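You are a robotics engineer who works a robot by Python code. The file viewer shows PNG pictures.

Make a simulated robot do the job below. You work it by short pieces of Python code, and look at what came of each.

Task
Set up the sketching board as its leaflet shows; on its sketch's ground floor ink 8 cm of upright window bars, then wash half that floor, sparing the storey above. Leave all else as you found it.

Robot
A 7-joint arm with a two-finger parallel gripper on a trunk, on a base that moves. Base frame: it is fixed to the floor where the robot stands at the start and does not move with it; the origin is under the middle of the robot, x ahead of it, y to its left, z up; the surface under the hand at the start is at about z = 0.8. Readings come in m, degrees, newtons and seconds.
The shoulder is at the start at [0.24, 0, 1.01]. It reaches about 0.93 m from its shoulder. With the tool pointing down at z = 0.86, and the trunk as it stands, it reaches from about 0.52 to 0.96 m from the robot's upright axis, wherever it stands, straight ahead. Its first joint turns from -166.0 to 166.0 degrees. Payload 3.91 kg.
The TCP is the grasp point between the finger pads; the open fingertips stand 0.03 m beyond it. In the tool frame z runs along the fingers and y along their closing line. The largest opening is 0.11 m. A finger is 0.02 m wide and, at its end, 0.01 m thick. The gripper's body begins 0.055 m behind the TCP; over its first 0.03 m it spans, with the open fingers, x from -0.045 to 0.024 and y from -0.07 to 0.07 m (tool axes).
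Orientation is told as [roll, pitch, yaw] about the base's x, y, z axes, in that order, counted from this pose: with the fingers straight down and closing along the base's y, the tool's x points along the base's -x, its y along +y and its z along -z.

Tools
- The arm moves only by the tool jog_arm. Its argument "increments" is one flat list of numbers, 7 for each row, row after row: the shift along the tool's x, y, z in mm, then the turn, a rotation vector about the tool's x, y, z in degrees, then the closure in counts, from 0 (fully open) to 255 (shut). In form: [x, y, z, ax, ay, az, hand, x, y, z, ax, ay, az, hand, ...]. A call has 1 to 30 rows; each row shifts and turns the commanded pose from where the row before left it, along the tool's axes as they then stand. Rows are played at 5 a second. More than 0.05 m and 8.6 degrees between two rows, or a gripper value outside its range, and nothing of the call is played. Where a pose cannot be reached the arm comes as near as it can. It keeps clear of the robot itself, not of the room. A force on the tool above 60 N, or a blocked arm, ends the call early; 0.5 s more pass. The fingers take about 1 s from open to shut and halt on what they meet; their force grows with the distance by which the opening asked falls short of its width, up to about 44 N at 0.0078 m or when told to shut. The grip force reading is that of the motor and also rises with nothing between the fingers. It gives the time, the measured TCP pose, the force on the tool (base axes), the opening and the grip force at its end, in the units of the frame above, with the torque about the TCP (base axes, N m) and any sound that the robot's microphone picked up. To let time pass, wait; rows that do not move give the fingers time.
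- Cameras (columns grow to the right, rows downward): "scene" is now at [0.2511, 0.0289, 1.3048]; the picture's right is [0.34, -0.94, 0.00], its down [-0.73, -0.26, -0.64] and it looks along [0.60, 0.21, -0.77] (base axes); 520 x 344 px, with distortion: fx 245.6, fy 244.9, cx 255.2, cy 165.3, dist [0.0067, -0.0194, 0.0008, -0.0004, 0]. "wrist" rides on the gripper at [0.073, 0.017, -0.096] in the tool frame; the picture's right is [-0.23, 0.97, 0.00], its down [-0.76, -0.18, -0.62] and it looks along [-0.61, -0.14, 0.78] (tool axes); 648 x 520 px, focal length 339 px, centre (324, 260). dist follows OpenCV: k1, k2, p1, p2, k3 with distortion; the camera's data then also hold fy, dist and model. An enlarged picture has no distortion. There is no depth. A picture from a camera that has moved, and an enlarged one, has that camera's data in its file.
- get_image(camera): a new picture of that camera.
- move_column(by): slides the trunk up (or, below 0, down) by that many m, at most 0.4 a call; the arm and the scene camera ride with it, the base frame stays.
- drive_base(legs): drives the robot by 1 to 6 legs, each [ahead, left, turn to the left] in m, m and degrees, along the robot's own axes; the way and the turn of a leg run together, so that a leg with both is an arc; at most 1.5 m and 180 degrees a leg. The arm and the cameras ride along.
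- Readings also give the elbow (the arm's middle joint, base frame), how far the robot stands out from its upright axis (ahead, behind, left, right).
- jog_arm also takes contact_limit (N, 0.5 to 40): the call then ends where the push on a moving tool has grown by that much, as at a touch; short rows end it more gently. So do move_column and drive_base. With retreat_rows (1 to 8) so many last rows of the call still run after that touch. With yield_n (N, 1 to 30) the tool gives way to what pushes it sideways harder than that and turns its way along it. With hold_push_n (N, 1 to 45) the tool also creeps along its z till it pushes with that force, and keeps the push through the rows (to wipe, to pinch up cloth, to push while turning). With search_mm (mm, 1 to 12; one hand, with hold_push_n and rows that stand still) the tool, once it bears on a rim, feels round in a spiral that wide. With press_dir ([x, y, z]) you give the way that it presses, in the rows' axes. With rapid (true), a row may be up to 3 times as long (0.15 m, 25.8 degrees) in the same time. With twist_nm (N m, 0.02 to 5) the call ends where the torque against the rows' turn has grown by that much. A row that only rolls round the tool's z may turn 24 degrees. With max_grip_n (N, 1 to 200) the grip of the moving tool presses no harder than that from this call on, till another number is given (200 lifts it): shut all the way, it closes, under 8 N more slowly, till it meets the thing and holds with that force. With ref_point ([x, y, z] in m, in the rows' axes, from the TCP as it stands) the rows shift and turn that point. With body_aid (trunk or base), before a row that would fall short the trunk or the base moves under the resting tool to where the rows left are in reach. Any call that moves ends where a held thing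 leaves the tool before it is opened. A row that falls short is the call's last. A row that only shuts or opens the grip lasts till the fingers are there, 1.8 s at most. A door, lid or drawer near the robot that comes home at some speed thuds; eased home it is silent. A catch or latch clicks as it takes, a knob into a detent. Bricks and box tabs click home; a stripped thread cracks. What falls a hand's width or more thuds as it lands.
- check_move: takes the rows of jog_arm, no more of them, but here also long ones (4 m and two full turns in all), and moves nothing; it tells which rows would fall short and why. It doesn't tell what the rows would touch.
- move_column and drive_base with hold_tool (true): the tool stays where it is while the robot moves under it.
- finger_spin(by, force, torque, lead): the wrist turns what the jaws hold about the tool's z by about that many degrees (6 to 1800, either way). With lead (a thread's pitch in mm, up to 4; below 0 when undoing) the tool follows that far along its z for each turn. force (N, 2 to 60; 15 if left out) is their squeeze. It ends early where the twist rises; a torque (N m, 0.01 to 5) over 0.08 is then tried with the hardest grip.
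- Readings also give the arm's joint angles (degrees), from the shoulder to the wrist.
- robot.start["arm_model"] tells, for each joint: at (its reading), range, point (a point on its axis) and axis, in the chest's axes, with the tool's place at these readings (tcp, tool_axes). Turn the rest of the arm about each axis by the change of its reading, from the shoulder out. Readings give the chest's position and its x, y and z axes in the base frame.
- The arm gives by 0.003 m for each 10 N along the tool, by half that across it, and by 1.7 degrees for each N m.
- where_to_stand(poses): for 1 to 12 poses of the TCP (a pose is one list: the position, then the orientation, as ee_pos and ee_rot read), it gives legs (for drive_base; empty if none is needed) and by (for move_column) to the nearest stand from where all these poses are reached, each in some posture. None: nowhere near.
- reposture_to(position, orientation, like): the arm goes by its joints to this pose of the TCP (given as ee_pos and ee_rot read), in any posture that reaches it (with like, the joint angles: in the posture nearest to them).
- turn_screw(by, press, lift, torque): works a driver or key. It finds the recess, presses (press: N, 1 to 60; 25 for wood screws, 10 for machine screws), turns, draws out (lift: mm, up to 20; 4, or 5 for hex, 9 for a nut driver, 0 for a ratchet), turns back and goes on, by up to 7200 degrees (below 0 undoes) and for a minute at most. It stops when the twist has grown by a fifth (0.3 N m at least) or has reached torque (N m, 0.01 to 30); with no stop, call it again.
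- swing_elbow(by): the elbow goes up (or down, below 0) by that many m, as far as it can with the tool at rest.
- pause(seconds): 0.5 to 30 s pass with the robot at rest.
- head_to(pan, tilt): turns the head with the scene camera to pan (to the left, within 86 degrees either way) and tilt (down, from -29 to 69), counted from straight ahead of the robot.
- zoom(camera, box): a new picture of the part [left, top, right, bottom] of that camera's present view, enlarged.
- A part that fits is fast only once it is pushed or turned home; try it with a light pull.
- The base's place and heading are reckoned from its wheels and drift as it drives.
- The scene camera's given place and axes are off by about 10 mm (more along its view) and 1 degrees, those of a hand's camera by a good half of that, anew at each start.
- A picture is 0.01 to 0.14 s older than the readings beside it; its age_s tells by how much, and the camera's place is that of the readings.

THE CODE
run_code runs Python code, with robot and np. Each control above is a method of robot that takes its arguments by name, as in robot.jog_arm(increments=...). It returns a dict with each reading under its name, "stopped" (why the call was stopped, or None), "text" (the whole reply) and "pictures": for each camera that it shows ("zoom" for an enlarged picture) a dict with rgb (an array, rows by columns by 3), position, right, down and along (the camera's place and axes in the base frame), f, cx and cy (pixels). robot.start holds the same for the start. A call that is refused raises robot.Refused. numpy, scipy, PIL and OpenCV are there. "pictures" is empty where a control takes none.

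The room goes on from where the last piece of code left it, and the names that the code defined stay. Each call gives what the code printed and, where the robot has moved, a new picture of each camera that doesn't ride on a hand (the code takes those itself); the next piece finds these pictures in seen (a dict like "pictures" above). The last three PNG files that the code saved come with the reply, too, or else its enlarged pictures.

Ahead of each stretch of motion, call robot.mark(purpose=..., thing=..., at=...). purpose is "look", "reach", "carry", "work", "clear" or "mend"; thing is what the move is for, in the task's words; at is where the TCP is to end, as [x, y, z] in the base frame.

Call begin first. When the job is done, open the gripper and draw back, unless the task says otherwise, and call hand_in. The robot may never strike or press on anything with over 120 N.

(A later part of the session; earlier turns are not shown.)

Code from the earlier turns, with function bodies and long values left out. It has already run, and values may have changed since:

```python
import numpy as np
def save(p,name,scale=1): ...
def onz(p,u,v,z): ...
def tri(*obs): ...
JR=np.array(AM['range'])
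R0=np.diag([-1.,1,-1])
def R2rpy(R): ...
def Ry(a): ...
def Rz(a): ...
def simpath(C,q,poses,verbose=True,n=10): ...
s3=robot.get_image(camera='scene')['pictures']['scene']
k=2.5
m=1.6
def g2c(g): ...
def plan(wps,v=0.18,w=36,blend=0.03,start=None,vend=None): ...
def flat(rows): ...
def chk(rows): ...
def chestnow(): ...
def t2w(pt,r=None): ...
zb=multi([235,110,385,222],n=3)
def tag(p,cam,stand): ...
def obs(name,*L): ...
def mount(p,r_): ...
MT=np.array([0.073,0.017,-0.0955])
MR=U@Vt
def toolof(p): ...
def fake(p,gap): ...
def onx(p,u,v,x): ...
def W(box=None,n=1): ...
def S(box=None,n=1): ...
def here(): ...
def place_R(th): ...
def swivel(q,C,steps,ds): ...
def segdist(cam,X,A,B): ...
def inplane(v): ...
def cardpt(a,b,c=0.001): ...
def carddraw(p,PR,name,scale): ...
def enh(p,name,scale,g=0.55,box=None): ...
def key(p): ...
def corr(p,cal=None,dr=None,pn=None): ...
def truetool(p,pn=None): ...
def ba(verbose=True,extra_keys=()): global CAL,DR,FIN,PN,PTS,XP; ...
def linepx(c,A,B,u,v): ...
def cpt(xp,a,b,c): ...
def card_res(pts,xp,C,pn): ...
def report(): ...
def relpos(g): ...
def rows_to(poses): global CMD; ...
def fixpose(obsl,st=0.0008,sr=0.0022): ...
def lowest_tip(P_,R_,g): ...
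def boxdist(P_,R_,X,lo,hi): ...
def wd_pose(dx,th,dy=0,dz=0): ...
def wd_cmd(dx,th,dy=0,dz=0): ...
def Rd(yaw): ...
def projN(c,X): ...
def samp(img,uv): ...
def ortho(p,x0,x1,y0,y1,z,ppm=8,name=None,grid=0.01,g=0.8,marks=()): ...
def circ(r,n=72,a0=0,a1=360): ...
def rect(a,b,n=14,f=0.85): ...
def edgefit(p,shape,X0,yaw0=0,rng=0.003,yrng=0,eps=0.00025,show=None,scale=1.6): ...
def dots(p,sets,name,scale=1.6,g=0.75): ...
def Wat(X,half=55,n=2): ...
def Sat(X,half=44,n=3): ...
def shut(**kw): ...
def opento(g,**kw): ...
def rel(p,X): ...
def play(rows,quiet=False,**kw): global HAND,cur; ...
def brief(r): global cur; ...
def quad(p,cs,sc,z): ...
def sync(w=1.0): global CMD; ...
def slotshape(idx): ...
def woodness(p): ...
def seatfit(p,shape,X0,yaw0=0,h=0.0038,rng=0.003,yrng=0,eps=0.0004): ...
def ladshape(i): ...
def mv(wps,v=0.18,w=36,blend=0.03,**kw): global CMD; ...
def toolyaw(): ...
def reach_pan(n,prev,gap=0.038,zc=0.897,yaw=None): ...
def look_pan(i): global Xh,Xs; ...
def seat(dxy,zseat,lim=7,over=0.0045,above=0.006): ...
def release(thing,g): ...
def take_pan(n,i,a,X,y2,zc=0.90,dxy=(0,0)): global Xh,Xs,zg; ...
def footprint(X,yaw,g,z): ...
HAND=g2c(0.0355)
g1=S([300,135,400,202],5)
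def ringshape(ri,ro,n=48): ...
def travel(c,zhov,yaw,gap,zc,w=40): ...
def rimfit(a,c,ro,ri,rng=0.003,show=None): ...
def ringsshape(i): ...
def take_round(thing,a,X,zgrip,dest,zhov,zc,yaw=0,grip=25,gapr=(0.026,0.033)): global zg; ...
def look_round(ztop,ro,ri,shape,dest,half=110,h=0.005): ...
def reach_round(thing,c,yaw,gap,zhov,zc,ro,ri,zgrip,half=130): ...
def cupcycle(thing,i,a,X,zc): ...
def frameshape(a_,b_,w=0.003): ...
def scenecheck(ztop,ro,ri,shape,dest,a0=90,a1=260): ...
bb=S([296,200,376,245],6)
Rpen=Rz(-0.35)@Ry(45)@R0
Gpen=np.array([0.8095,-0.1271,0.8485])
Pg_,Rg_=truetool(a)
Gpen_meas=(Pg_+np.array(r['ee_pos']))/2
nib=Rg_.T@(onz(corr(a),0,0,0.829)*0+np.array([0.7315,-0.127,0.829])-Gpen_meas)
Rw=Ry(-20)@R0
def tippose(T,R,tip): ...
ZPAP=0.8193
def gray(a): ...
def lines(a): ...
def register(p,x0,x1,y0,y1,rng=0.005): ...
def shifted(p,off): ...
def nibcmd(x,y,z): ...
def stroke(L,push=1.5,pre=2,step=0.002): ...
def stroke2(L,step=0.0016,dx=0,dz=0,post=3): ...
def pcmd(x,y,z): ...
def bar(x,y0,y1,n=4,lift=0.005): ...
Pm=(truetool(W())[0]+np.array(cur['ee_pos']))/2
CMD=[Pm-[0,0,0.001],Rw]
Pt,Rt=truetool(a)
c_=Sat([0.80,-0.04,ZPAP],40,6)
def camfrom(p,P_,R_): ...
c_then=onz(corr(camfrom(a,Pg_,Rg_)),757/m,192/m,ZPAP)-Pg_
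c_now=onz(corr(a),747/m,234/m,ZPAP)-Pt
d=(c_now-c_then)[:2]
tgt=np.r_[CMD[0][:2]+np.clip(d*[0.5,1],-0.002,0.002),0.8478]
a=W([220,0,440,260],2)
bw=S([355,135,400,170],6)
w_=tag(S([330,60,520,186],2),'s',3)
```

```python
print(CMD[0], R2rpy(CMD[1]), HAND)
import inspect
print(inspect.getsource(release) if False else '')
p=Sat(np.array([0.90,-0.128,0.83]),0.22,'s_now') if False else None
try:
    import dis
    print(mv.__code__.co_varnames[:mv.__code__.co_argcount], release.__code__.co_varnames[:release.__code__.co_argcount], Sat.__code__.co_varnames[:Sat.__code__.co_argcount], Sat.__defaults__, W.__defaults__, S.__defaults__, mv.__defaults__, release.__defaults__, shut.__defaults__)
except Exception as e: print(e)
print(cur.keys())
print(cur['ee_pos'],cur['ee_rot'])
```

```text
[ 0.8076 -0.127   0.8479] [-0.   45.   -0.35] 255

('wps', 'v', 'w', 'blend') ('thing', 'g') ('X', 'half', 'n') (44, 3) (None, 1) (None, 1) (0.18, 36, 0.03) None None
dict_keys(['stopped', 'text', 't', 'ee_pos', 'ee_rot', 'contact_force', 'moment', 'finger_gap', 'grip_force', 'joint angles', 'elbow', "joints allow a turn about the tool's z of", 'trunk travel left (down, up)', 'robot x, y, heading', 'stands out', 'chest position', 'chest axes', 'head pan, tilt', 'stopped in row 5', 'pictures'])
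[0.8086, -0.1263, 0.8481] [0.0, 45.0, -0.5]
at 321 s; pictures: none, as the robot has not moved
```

```python
print(cur['text'])
p=S(None,1); save(p,'s0.png',2)
p2=Sat(np.array([0.97,-0.11,0.83]),60,3); save(p2,'s1.png',2)
w=W(None,1); save(w,'w0.png',1.5)
```

```text
t: 320.7
ee_pos: [0.8086, -0.1263, 0.8481]
ee_rot: [0.0, 45.0, -0.5]
contact_force: [0.1, -0.3, 1.2]
moment: [0.04, -0.01, -0.01]
finger_gap: 0.0088
grip_force: 44.0
joint angles: [102.2, 74.6, -111.2, 125.8, -71.6, 65.0, -74.4]
elbow: [1.0924, -0.4572, 1.0553]
joints allow a turn about the tool's z of: [310.0, -100.0]
trunk travel left (down, up): [-0.677, 0.005]
robot x, y, heading: [0.7481, -0.657, 89.9]
stands out: [0.584, 0.34, 0.34, 0.418]
chest position: [0.7478, -0.5145, 1.1629]
chest axes: [[0.0022, 1.0, 0.0], [-1.0, 0.0022, 0.0], [0.0, 0.0, 1.0]]
head pan, tilt: [-4.9, 51.9]
stopped in row 5: the force on the tool changed by as much as was asked; the commanded pose now lies on the row's line, as far along as the tool got
at 321 s; pictures: s0.png, s1.png, w0.png
```

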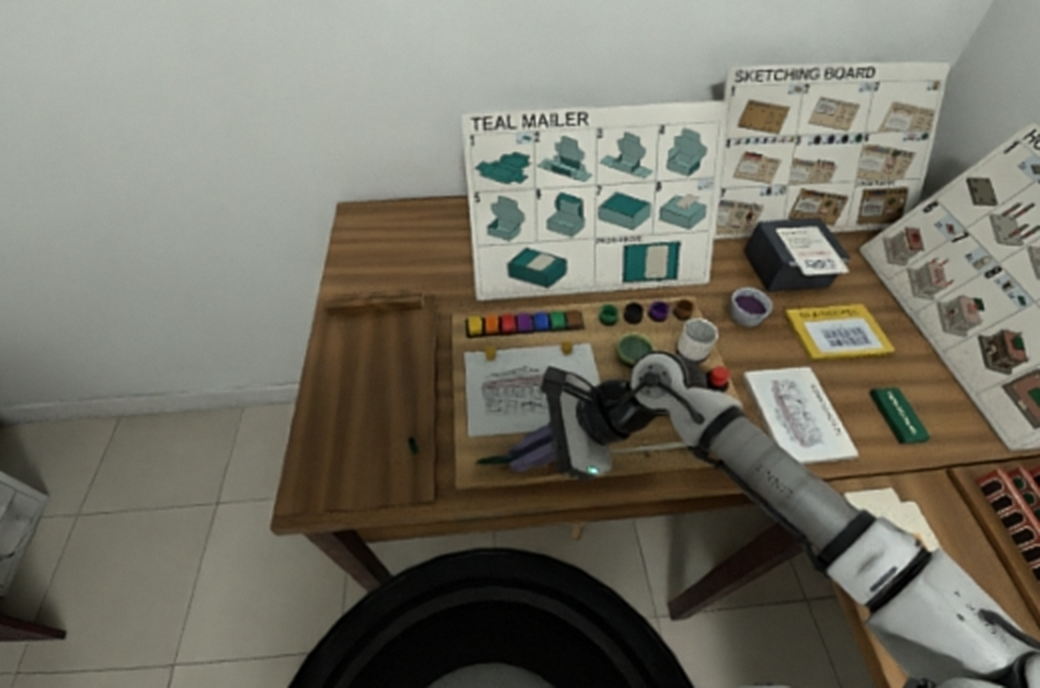

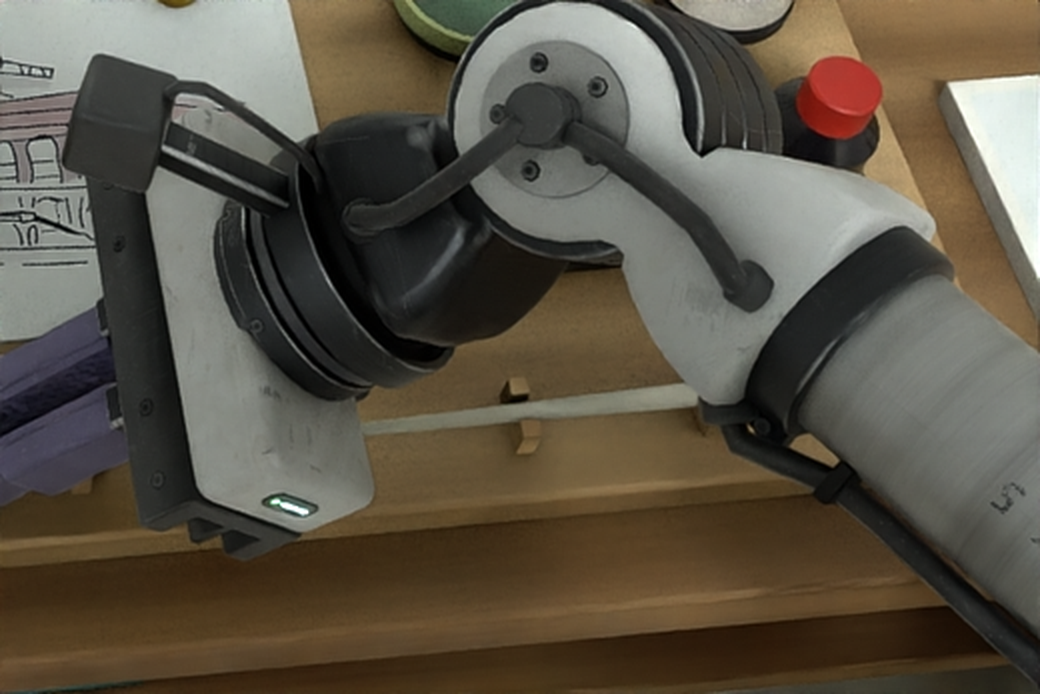

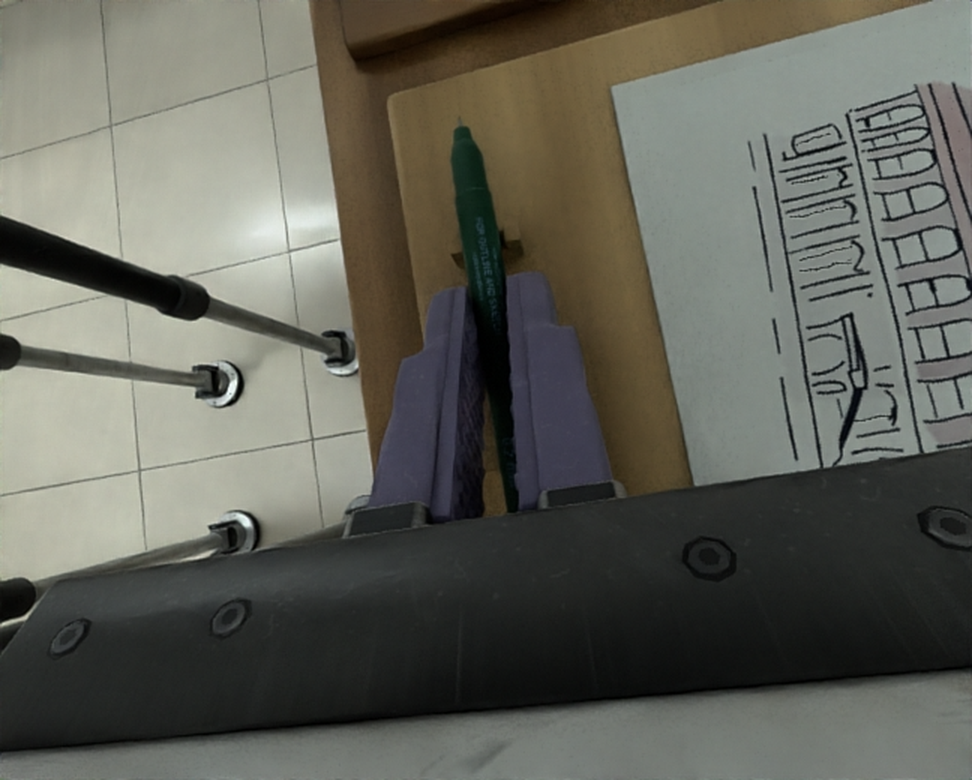

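```python
C=chestnow(); q=np.array(cur['joint angles'])
print(JR)
Rb=Ry(-45)@Rz(180)@R0
print(R2rpy(Rb), Rb)
Gb=np.array([0.983,-0.128,0.848])
path=[(np.array([0.8086,-0.127,0.89]),Rpen),
      (np.array([0.87,-0.127,0.93]),Rz(-60)@Ry(15)@R0),
      (np.array([0.93,-0.127,0.93]),Rz(-120)@Ry(15)@R0),
      (np.array([0.97,-0.128,0.90]),Rz(-180)@Ry(45)@R0),
      (Gb,Rb)]
try:
    out=simpath(C,q,path)
    print(out)
except Exception as e:
    import traceback; traceback.print_exc()
```

```text
[[-164.  164.]
 [ -66.  124.]
 [-147.  147.]
 [   2.  147.]
 [-164.  164.]
 [-115.  115.]
 [-172.  172.]]
[  0.  45. 180.] [[ 0.7071 -0.      0.7071]
 [-0.     -1.      0.    ]
 [ 0.7071 -0.     -0.7071]]
    [ 103.   77. -106.  129.  -68.   67.  -72.] [ 1.1  -0.46  1.07] 0.0
    [ 102.  101. -101.  145.  -96.   60.   13.] [ 1.1  -0.45  1.23] 0.0
    [ 103.  100. -101.  144. -108.   71.   75.] [ 1.1  -0.46  1.22] 0.0
    [  79.   98. -117.  139. -127.  107.  152.] [ 1.09 -0.32  1.2 ] 0.0
    [  80.   92. -123.  134. -136.  105.  151.] [ 1.1  -0.32  1.15] 0.0001
(np.float64(0.0001864015719144918), np.float64(0.6159519476415767), array([  79.7731,   91.5375, -123.1037,  134.2258, -135.5727,  105.2304,  150.7991]))
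at 321 s; pictures: none, as the robot has not moved
```

```python
release('pen',0.03)
print(cur['text'])
w=W(None,1); save(w,'w0.png',1.5)
Rb=Rz(180)@Ry(45)@R0
P0=CMD[0].copy()
wps=[(P0+[0.008,0.003,0.045],Rpen,None,0.12),
     (np.array([0.87,-0.10,0.925]),Rz(-60)@Ry(15)@R0,None,0.2),
     (np.array([0.93,-0.10,0.925]),Rz(-120)@Ry(15)@R0,None,0.2),
     (np.array([0.975,-0.128,0.880]),Rb,None,0.2)]
C=chestnow(); q=np.array(cur['joint angles'])
print(simpath(C,q,[(a,b) for a,b,_,_ in wps]))
rows=plan(wps)
print(type(rows),len(rows))
```

```text
t: 321.7
ee_pos: [0.8086, -0.1263, 0.848]
ee_rot: [0.0, 45.0, -0.5]
contact_force: [0.7, 0.0, 0.5]
mean force: [0.04, 0.44, 0.41]
moment: [0.01, -0.01, 0.01]
finger_gap: 0.0296
grip_force: 0.1
joint angles: [102.2, 74.6, -111.2, 125.8, -71.6, 65.0, -74.4]
elbow: [1.0924, -0.4572, 1.0553]
joints allow a turn about the tool's z of: [310.0, -100.0]
trunk travel left (down, up): [-0.677, 0.005]
robot x, y, heading: [0.7481, -0.6569, 89.9]
stands out: [0.584, 0.34, 0.34, 0.418]
chest position: [0.7478, -0.5145, 1.1629]
chest axes: [[0.0022, 1.0, 0.0], [-1.0, 0.0022, 0.0], [0.0, 0.0, 1.0]]
head pan, tilt: [-4.9, 51.9]
    [ 103.   77. -105.  128.  -67.   68.  -72.] [ 1.1  -0.46  1.08] 0.0
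    [  97.  101. -102.  141.  -96.   59.   14.] [ 1.1  -0.42  1.22] 0.0
    [  98.  100. -102.  140. -107.   70.   76.] [ 1.1  -0.43  1.22] 0.0
    [  79.   95. -119.  137. -130.  106.  152.] [ 1.1  -0.32  1.18] 0.0
(np.float64(3.6236222885022616e-05), np.float64(3.7010941904839854), array([  79.2793,   95.3527, -119.3265,  137.2041, -130.1207,  106.2942,  151.7903]))
<class 'list'> 31
at 322 s; pictures: scene, w0.png
```

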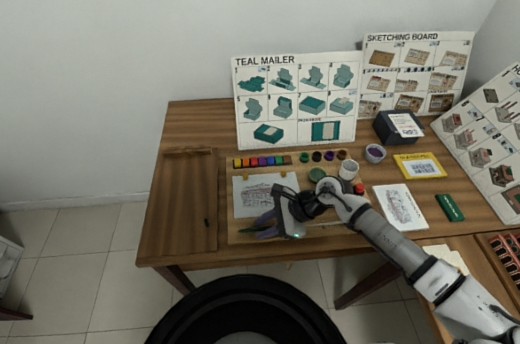

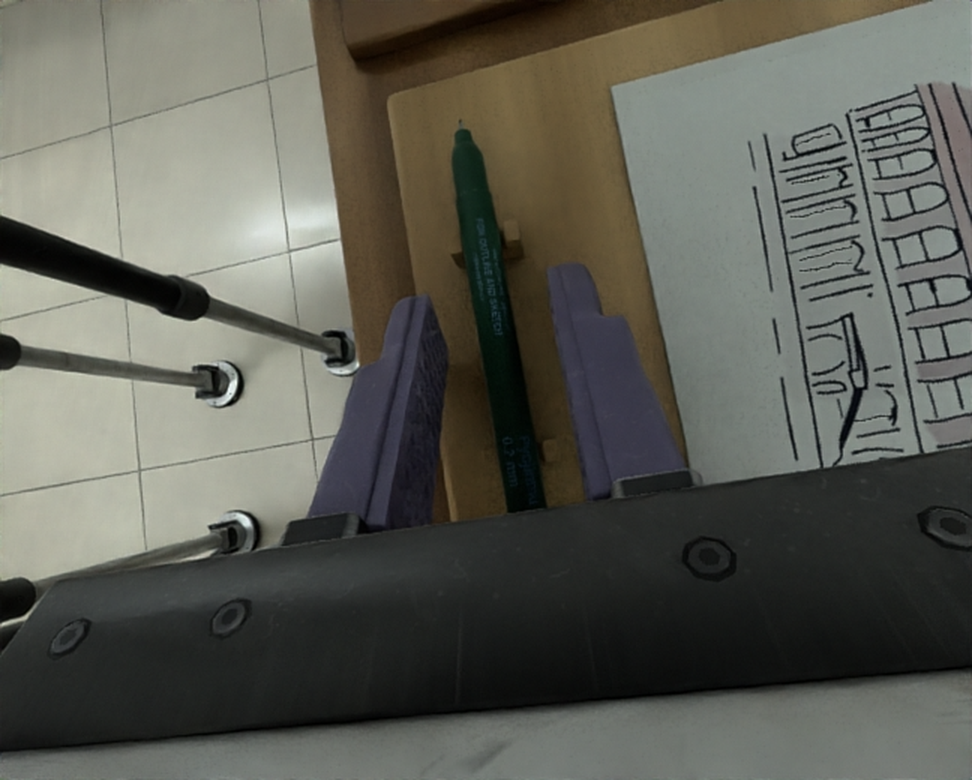

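```python
wps[-1]=(np.array([0.984,-0.128,0.876]),Rb,None,0.2)
c0=[CMD[0].copy(),CMD[1].copy()]
rows=plan(wps)
print(CMD[0],c0[0])
chk(rows)
```

```text
[ 0.8076 -0.127   0.8479] [ 0.8076 -0.127   0.8479]
16 rows: every row is in reach
at 322 s; pictures: scene
```

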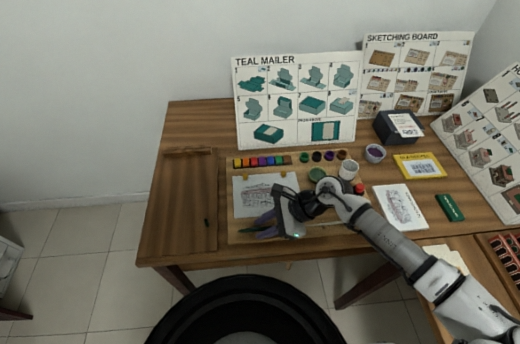

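```python
robot.mark(purpose='reach',thing='brush',at=[0.990,-0.128,0.848])
print(len(plan(wps,w=40)))
mv(wps,w=40)
w=W(None,1); save(w,'w0.png',1.6)
print(cur['ee_pos'],cur['ee_rot'],cur['joint angles'])
p2=Sat(np.array([0.97,-0.11,0.83]),70,3); save(p2,'s1.png',2)
```

```text
28
t 327.8 stop None | pos [0.9858, -0.1286, 0.8762] rot [-0.4, 44.8, 179.9] F [-0.1, 0.3, -0.8] gap 0.0296 grip 0.0 q [81, 95, -120, 136, -132, 105, 150] chest [0.7478, -0.5152, 1.1642]
[0.9858, -0.1286, 0.8762] [-0.4, 44.8, 179.9] [80.8, 95.3, -119.9, 136.5, -131.8, 104.8, 150.2]
at 328 s; pictures: scene, w0.png, s1.png
```

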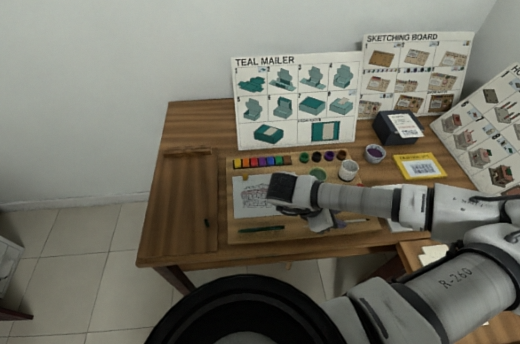

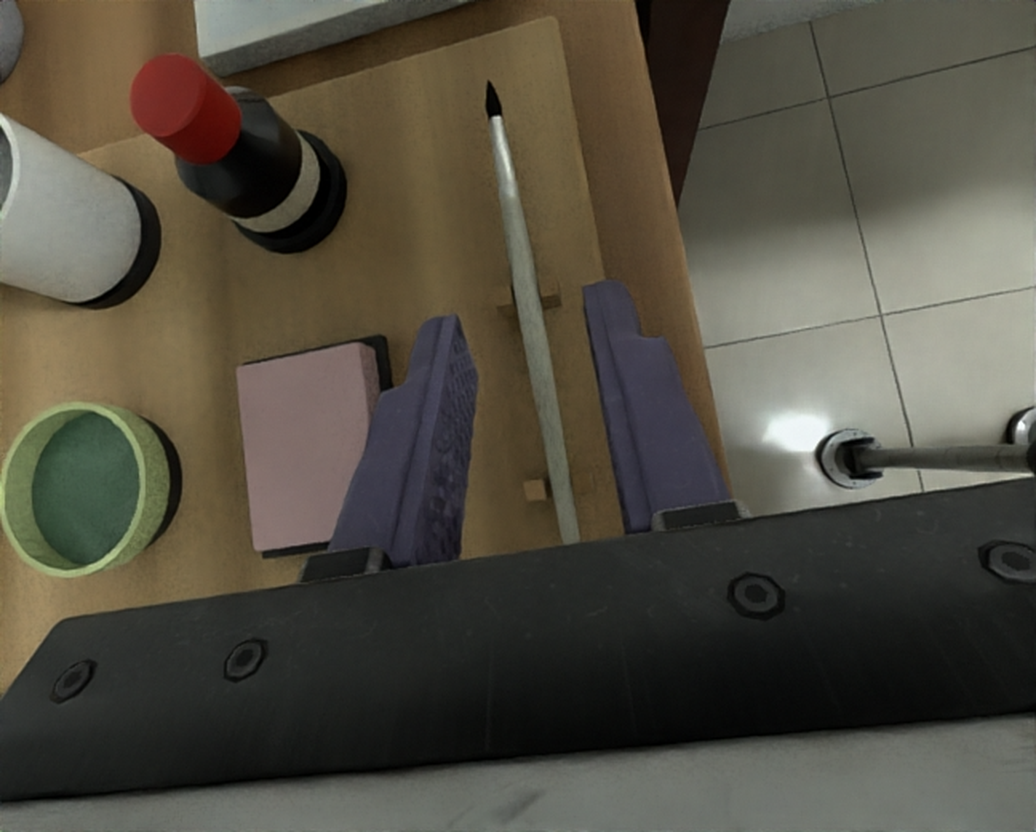

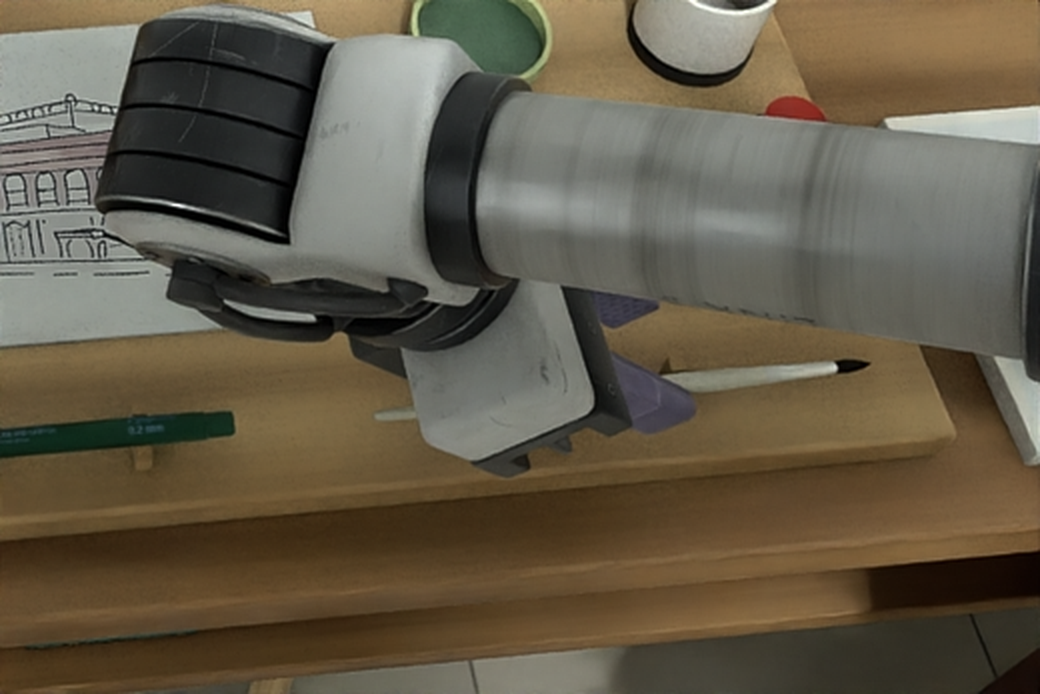

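```python
wb0=w; sb0=p2
cw=corr(w); cs=corr(p2)
for nm,u,v,z in [('tip',490,80,0.8295),('ferr',495.5,117,0.829),('crad2',528,300,0.828),('mid',545,400,0.8275),('crad1',561,489,0.827),('low',569,540,0.827),('c2L',503,298,0.828),('c2R',552,292,0.828),('c1L',535,489,0.828)]:
    print(nm,onz(cw,u/1.6,v/1.6,z).round(4))
print(tri((cw,490/1.6,80/1.6),(cs,869/2,364/2)))
print(tri((cw,495.5/1.6,117/1.6),(cs,836/2,368/2)))
print(truetool(w))
z1=Wat(np.array([1.075,-0.127,0.829]),50,3); save(z1,'w1.png',1.5)
z2=Wat(np.array([1.0,-0.128,0.827]),90,3); save(z2,'w2.png',1.5)
```

```text
tip [ 1.098  -0.1268  0.8295]
ferr [ 1.0853 -0.1265  0.829 ]
crad2 [ 1.024  -0.1269  0.828 ]
mid [ 0.9923 -0.1269  0.8275]
crad1 [ 0.965  -0.1272  0.827 ]
low [ 0.9499 -0.127   0.827 ]
c2L [ 1.0263 -0.1193  0.828 ]
c2R [ 1.0249 -0.1347  0.828 ]
c1L [ 0.9663 -0.1195  0.828 ]
(array([ 1.0962, -0.1276,  0.8298]), [0.0014, 0.0014])
(array([ 1.0849, -0.127 ,  0.8275]), [0.0014, 0.0014])
(array([ 0.9856, -0.1284,  0.8765]), array([[ 0.7097,  0.0038,  0.7045],
       [-0.0005, -1.    ,  0.0059],
       [ 0.7045, -0.0046, -0.7097]]))
at 328 s; pictures: w1.png, w2.png
```

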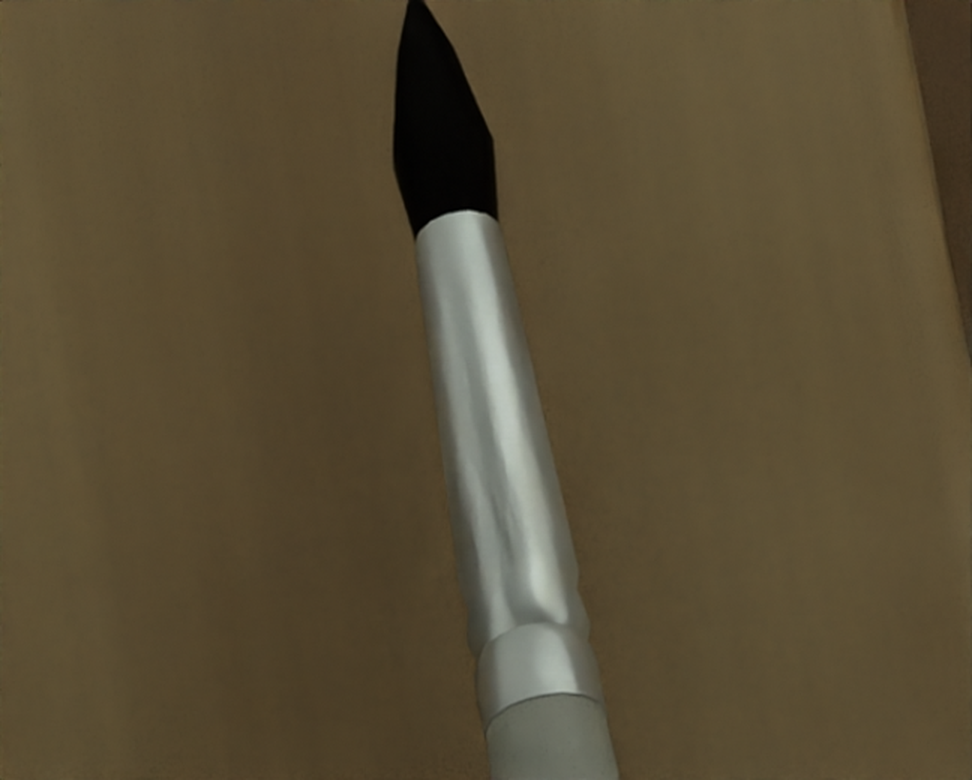

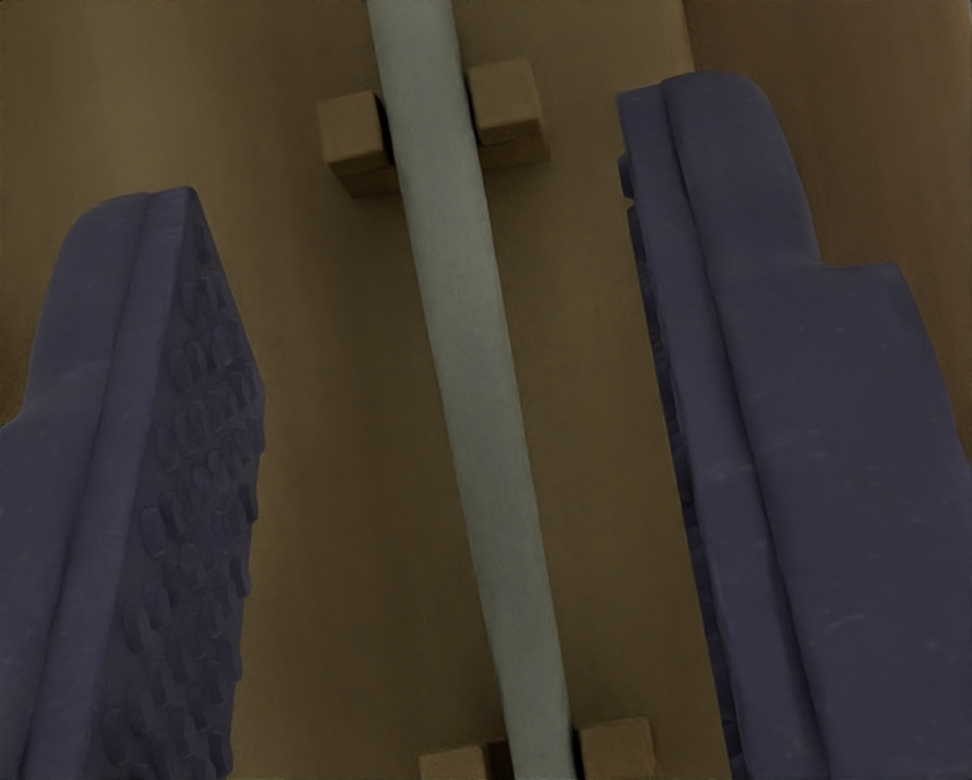

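```python
Gb=np.array([0.9884,-0.1266,0.8470])
mv([(Gb+[0,0,0.008],Rb,g2c(0.022),0.06)])
mv([(Gb,Rb,None,0.025)],contact_limit=5)
print(CMD[0])
wg=W(None,1); print(truetool(wg)[0]); save(wg,'w0.png',1.6)
```

```text
t 329.5 stop None | pos [0.9904, -0.1263, 0.8568] rot [-0.4, 44.8, 179.9] F [-0.6, 0.7, -0.2] gap 0.0261 grip 0.1 q [80, 94, -123, 134, -134, 103, 150] chest [0.7477, -0.5151, 1.1642]
t 330.7 stop None | pos [0.9906, -0.1268, 0.8484] rot [-0.4, 44.8, 179.9] F [0.5, -0.6, 0.0] gap 0.0217 grip 0.1 q [80, 93, -124, 134, -135, 103, 151] chest [0.7477, -0.5152, 1.1642]
[ 0.9884 -0.1266  0.847 ]
[ 0.9901 -0.1282  0.8477]
at 331 s; pictures: scene, w0.png
```

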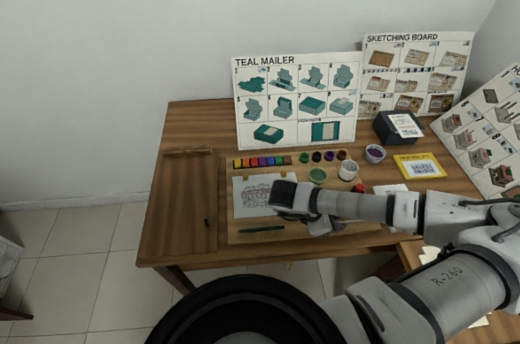

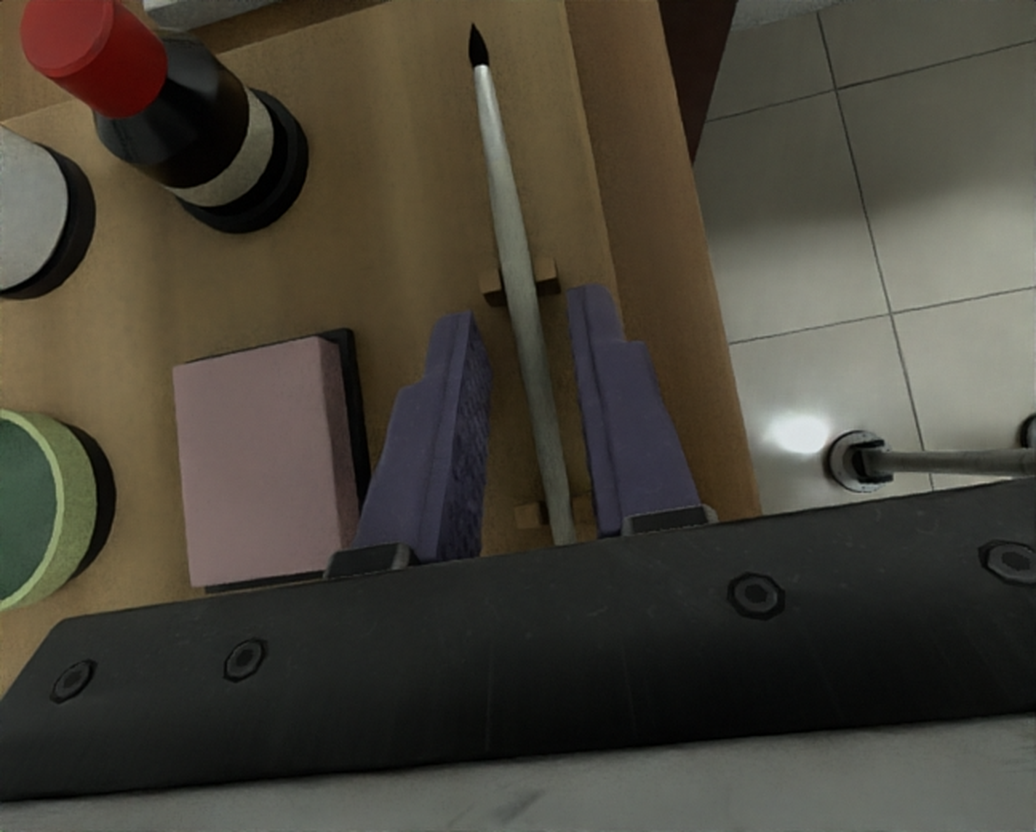

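```python
cw=corr(wg)
for nm,u,v,z in [('tip',474,23,0.8295),('ferr',480.5,66,0.829),('crad2',519,280,0.828),('mid',541,400,0.8275),('crad1',560,515,0.827)]:
    X=onz(cw,u/1.6,v/1.6,z); print(nm,X.round(4), np.round(rel(wg,X),4))
shut(max_grip_n=40)
wg2=W(None,1); save(wg2,'w0.png',1.6)
print(cur['finger_gap'],cur['grip_force'],cur['contact_force'])
```

```text
tip [ 1.097  -0.1282  0.8295] [ 0.1069 -0.     -0.0182]
ferr [ 1.0847 -0.1279  0.829 ] [ 0.0946  0.0003 -0.0187]
crad2 [ 1.0246 -0.1284  0.828 ] [ 0.0345 -0.0002 -0.0197]
mid [ 0.993  -0.1287  0.8275] [ 0.0029 -0.0005 -0.0202]
crad1 [ 0.9641 -0.1285  0.827 ] [-0.026  -0.0003 -0.0207]
t 331.4 stop None | pos [0.9901, -0.1268, 0.8483] rot [-0.4, 44.8, 179.9] F [-1.0, -0.3, -0.1] gap 0.0051 grip 44.5 q [80, 93, -124, 134, -135, 103, 151] chest [0.7477, -0.5151, 1.1642]
   >> mean force: [-0.04, 0.08, 0.29]
0.0051 44.5 [-1.0, -0.3, -0.1]
at 331 s; pictures: scene, w0.png
```

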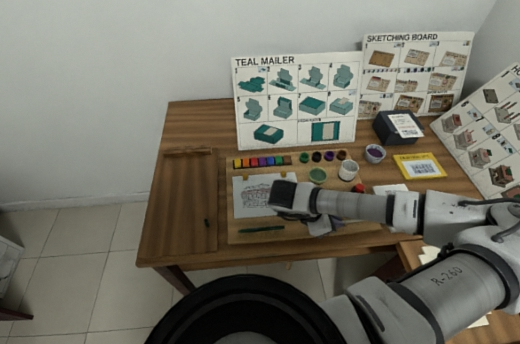

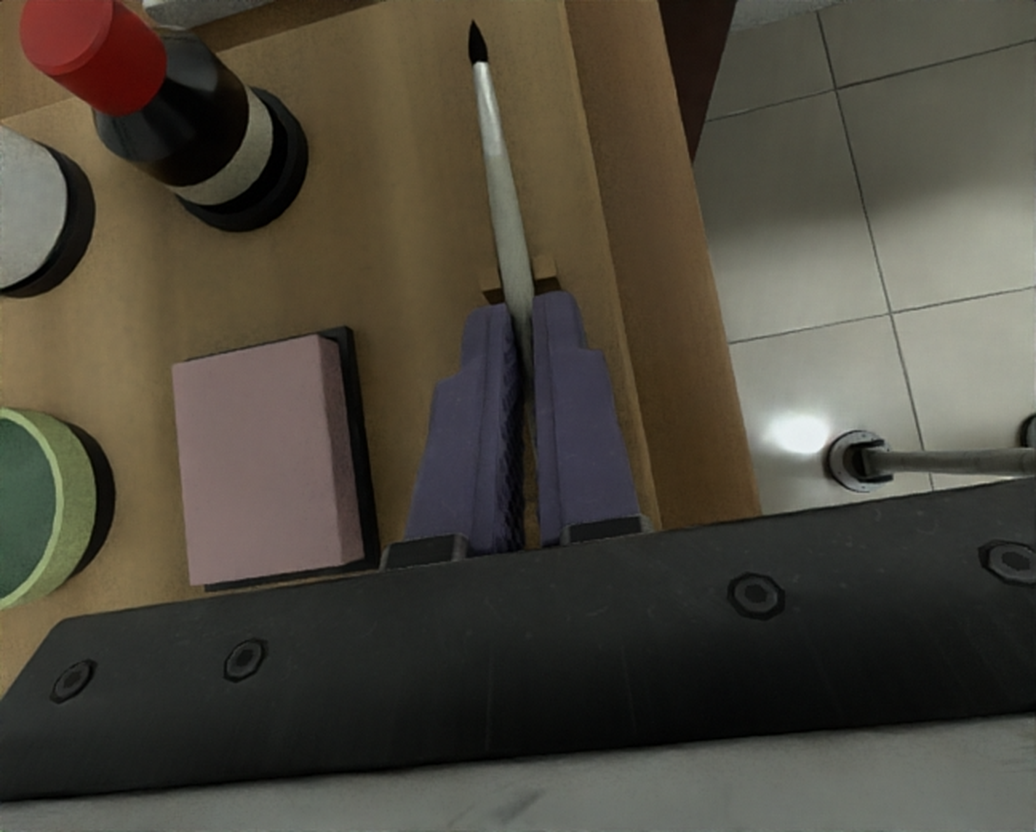

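```python
Gbrush=CMD[0].copy()
T,Rt=truetool(wg2)
cw=corr(wg2)
X=onz(cw,473/1.6,20/1.6,0.8298)
tipb=Rt.T@(X-T); print(X,tipb)
Fb=Rt.T@(onz(cw,480/1.6,63/1.6,0.8293)-T); print(Fb)
sb=Sat(np.array([1.208,0.1075,0.83]),20,4); save(sb,'s1.png',2)
def Rw(yaw,p): return Rz(yaw)@Ry(p)@R0
C=chestnow(); q=np.array(cur['joint angles'])
for yaw,p in [(-180,-15),(-160,-15),(-140,-15)]:
    R=Rw(yaw,p)
    path=[(Gbrush+[0,0,0.06],Rb),(tippose(np.array([1.15,-0.03,0.92]),Rw(-175,15),tipb),Rw(-175,15)),(tippose(np.array([1.212,0.1075,0.87]),R,tipb),R),(tippose(np.array([1.212,0.1075,0.813]),R,tipb),R)]
    print(yaw,p,path[-1][0]); simpath(C,q,path)
```

```text
[ 1.0969 -0.1281  0.8298] [0.0637 0.0002 0.0882]
[ 0.0546 -0.      0.0799]
-180 -15 [1.1733 0.1077 0.9147]
    [  81.   99. -116.  138. -127.  104.  149.] [ 1.1  -0.33  1.21] 0.0001
    [  92.   94.  -89.  113. -100.   93.  105.] [ 1.11 -0.39  1.19] 0.0
    [ 59.  89. -84.  34. -82.  98.  66.] [ 1.04 -0.2   1.16] 0.0
    [ 59.  84. -85.  33. -84.  94.  64.] [ 1.04 -0.2   1.13] 0.0
-160 -15 [1.1756 0.0944 0.9147]
    [  81.   99. -116.  138. -127.  104.  149.] [ 1.1  -0.33  1.21] 0.0001
    [  92.   94.  -89.  113. -100.   93.  105.] [ 1.11 -0.39  1.19] 0.0
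    [ 58.  90. -88.  32. -81. 102.  45.] [ 1.03 -0.19  1.16] 0.0
    [ 57.  85. -88.  30. -84.  98.  43.] [ 1.03 -0.19  1.14] 0.0
-140 -15 [1.1822 0.0827 0.9147]
    [  81.   99. -116.  138. -127.  104.  149.] [ 1.1  -0.33  1.21] 0.0001
    [  92.   94.  -89.  113. -100.   93.  105.] [ 1.11 -0.39  1.19] 0.0
    [ 57.  91. -92.  31. -82. 104.  24.] [ 1.03 -0.19  1.17] 0.0
    [ 56.  86. -92.  29. -84. 100.  23.] [ 1.03 -0.19  1.14] 0.0
at 331 s; pictures: s1.png
```

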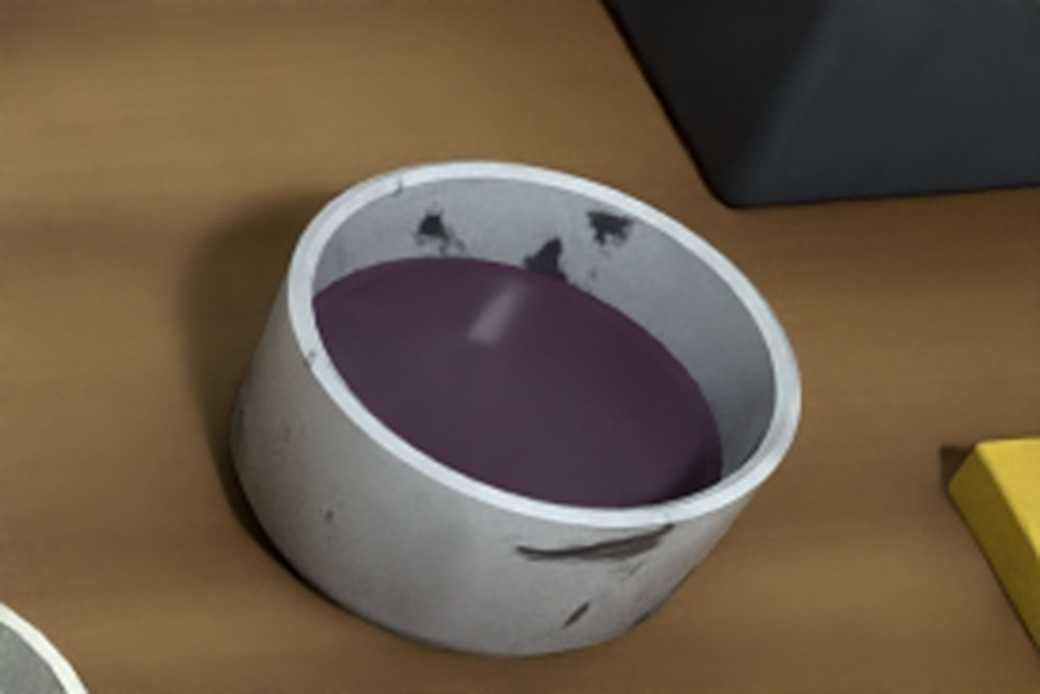

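```python
cs=corr(sb)
inner=[(316,290),(340,230),(400,192),(480,180),(560,190),(640,222),(720,285),(765,350),(776,400),(755,455),(690,497),(610,508),(520,494),(430,450),(355,390),(322,335)]
liq=[(316,298),(350,272),(400,260),(460,258),(540,272),(600,300),(660,345),(700,395),(722,450)]
bot=[(233,430),(260,510),(330,590),(420,640),(510,655),(590,643),(650,612)]
def fitc(pts,z):
    P=np.array([onz(cs,u/2,v/2,z)[:2] for u,v in pts])
    A=np.c_[2*P,np.ones(len(P))]; b=(P**2).sum(1); s=np.linalg.lstsq(A,b,rcond=None)[0]
    r=np.sqrt(s[2]+s[0]**2+s[1]**2); return s[:2].round(4),round(r,4),P
c,r,_=fitc(inner,0.8345); print('rim',c,r)
for z in np.arange(0.815,0.8261,0.001):
    P=fitc(liq,z)[2]; d=np.linalg.norm(P-c,axis=1); print(round(z,4),d.mean().round(4),d.std().round(4))
for z in (0.802,0.804,0.806):
    P=fitc(bot,z)[2]; d=np.linalg.norm(P-c,axis=1); print('bot',round(z,4),d.mean().round(4),d.std().round(4))
```

```text
rim [1.2073 0.107 ] 0.0285
0.815 0.0319 0.0013
0.816 0.0311 0.0011
0.817 0.0303 0.0008
0.818 0.0294 0.0006
0.819 0.0286 0.0004
0.82 0.0278 0.0003
0.821 0.0271 0.0004
0.822 0.0263 0.0007
0.823 0.0256 0.001
0.824 0.0249 0.0013
0.825 0.0242 0.0017
0.826 0.0236 0.002
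bot 0.802 0.0269 0.001
bot 0.804 0.0281 0.0005
bot 0.806 0.0294 0.0005
at 331 s; pictures: none, as the robot has not moved
```

```python
Rdip=Rw(-170,-15)
BOWL=np.array([1.2073,0.107])
def TP(x,y,z,R): return tippose(np.array([x,y,z]),R,tipb)
Rm=Rw(-176,15)
wps=[(Gbrush+[0,0,0.045],Rb,None,0.10),
     (TP(1.15,-0.04,0.905,Rm),Rm,None,0.2),
     (TP(1.203,0.09,0.878,Rdip),Rdip,None,0.2),
     (TP(1.210,0.107,0.842,Rdip),Rdip,None,0.1)]
rows=plan(wps); print(len(rows)); chk(rows)
robot.mark(purpose='carry',thing='brush to the wash bowl',at=[float(v) for v in wps[-1][0]])
mv(wps)
wd=W(None,1); save(wd,'w0.png',1.6)
sd=Sat(np.array([1.20,0.1075,0.85]),30,4); save(sd,'s1.png',2)
print(t2w(tipb))
```

```text
15
15 rows: every row is in reach
t 334.9 stop None | pos [1.1738, 0.0993, 0.9439] rot [-0.1, -15.0, -170.2] F [0.3, -0.1, 0.4] gap 0.0051 grip 44.1 q [59, 88, -91, 34, -78, 97, 55] chest [0.7477, -0.5152, 1.1642]
[1.212  0.1059 0.8422]
at 335 s; pictures: scene, w0.png, s1.png
```

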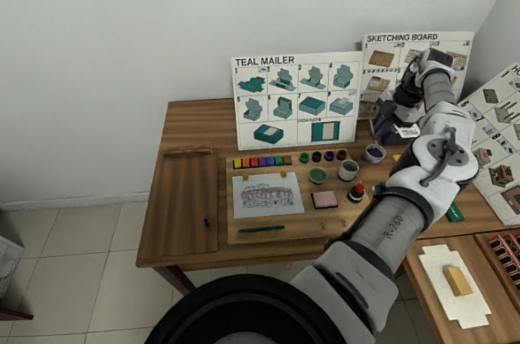

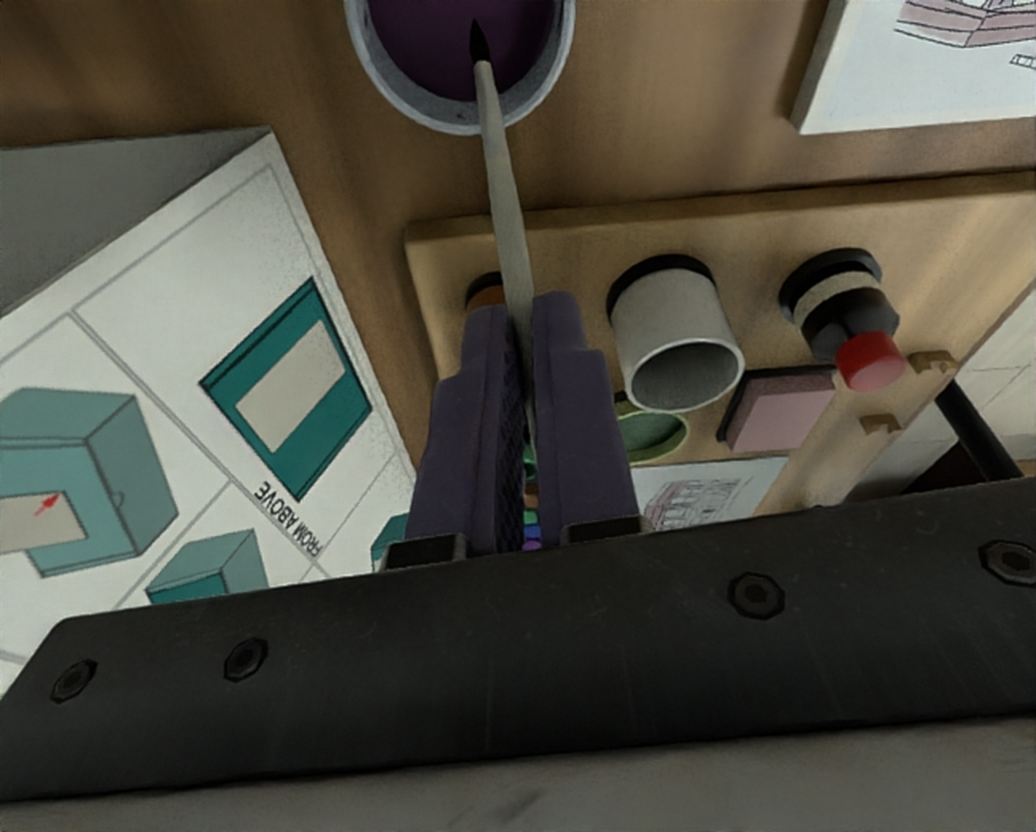

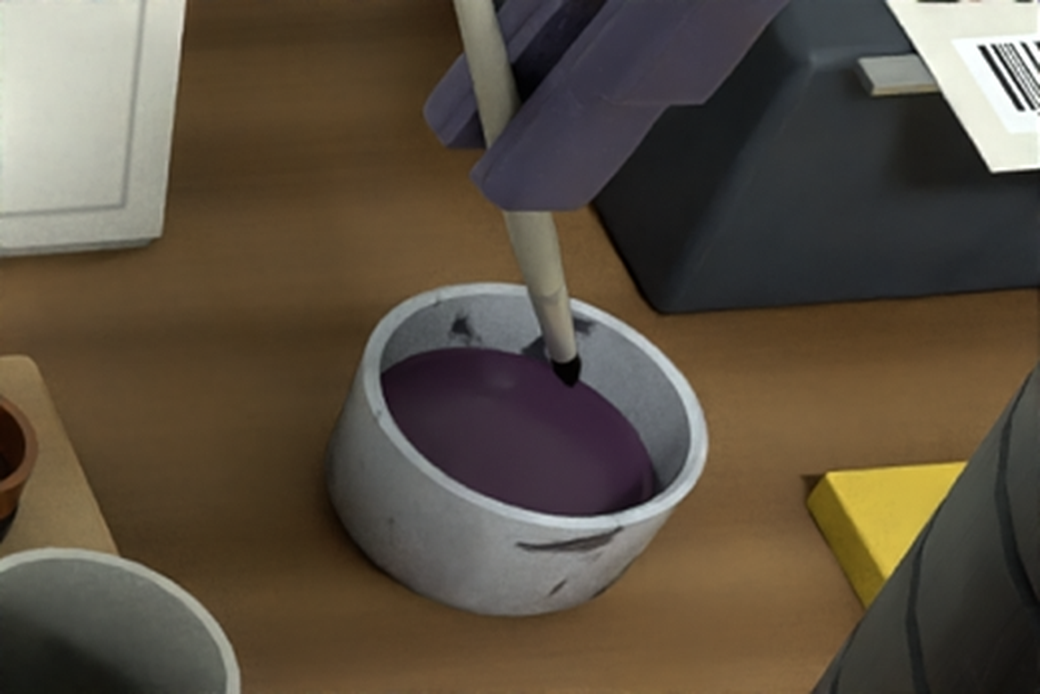

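```python
print(tri((corr(wd),475/1.6,20/1.6),(corr(sd),572/2,387/2)))
T,Rt=truetool(wd); print(T+Rt@tipb)
robot.mark(purpose='work',thing='dip the brush in the wash',at=[float(v) for v in TP(1.212,0.107,0.812,Rdip)])
mv([(TP(1.212,0.107,0.8115,Rdip),Rdip,None,0.025)],contact_limit=3)
print(t2w(tipb))
sd=Sat(np.array([1.205,0.1075,0.825]),22,4); save(sd,'s1.png',2)
wd=W([220,0,380,128],3); save(wd,'w0.png',1.5)
```

```text
(array([1.211 , 0.1052, 0.8411]), [0.0002, 0.0002])
[1.2113 0.1058 0.8422]
t 336.9 stop None | pos [1.176, 0.0993, 0.9135] rot [-0.1, -15.0, -170.2] F [-0.2, -0.4, 0.0] gap 0.0051 grip 44.2 q [58, 86, -92, 32, -78, 95, 54] chest [0.7477, -0.5151, 1.1642]
[1.2142 0.1059 0.8118]
at 337 s; pictures: scene, s1.png, w0.png
```

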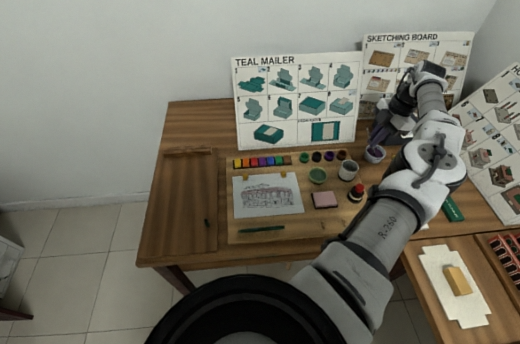

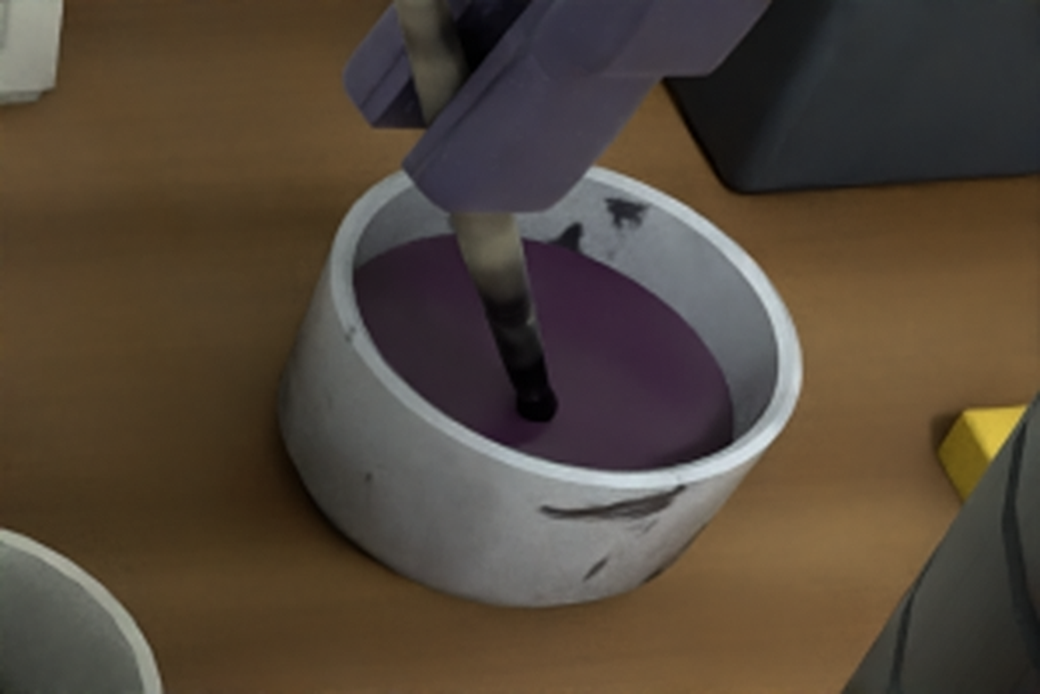

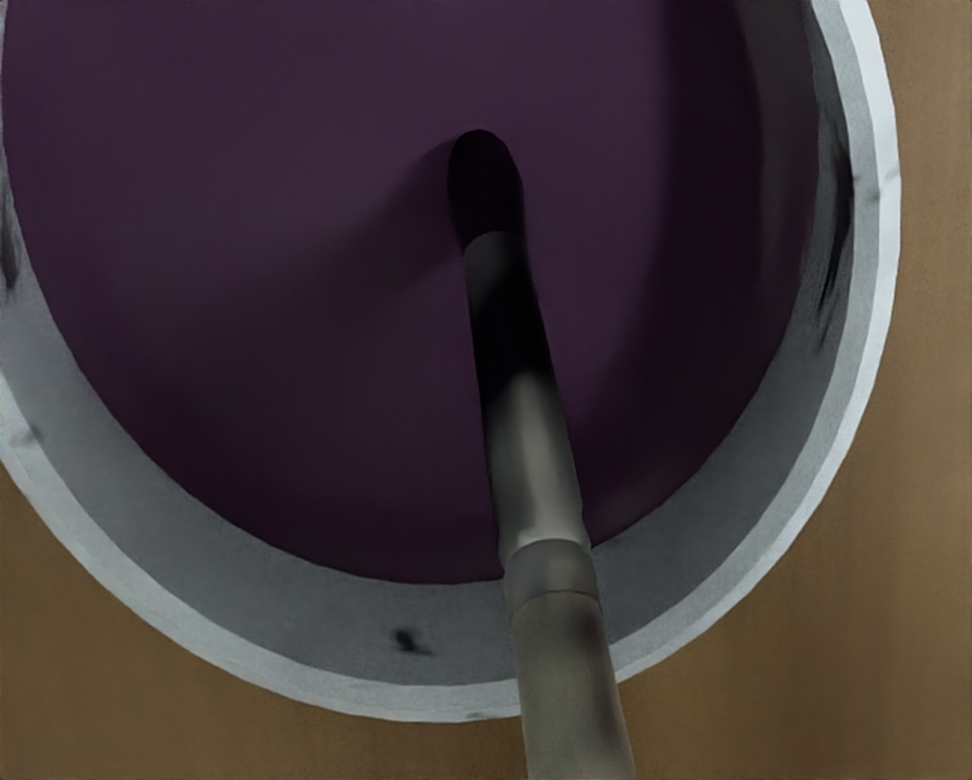

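```python
mv([(TP(1.212,0.107,0.8095,Rdip),Rdip,None,0.01)],contact_limit=2)
wd=W([220,0,380,128],3); save(wd,'w0.png',1.2)
pre=Sat(np.array([0.826,-0.025,ZPAP]),40,5)
off,sc=register(pre,0.745,0.905,-0.025,0.025); print(off,sc)
im=ortho(shifted(pre,off) if False else pre,0.735,0.915,-0.075,0.0,ZPAP,ppm=7,name='o1.png')
print(type(shifted(pre,off)), type(im))
```

```text
t 337.8 stop None | pos [1.1748, 0.1002, 0.9112] rot [-0.1, -15.0, -170.2] F [-0.7, -0.4, 0.2] gap 0.0051 grip 44.0 q [58, 86, -92, 31, -78, 94, 54] chest [0.7477, -0.5151, 1.1642]
[-0.001   0.0005  0.    ] 0.8432324528694153
<class 'dict'> <class 'numpy.ndarray'>
at 338 s; pictures: scene, w0.png, o1.png
```

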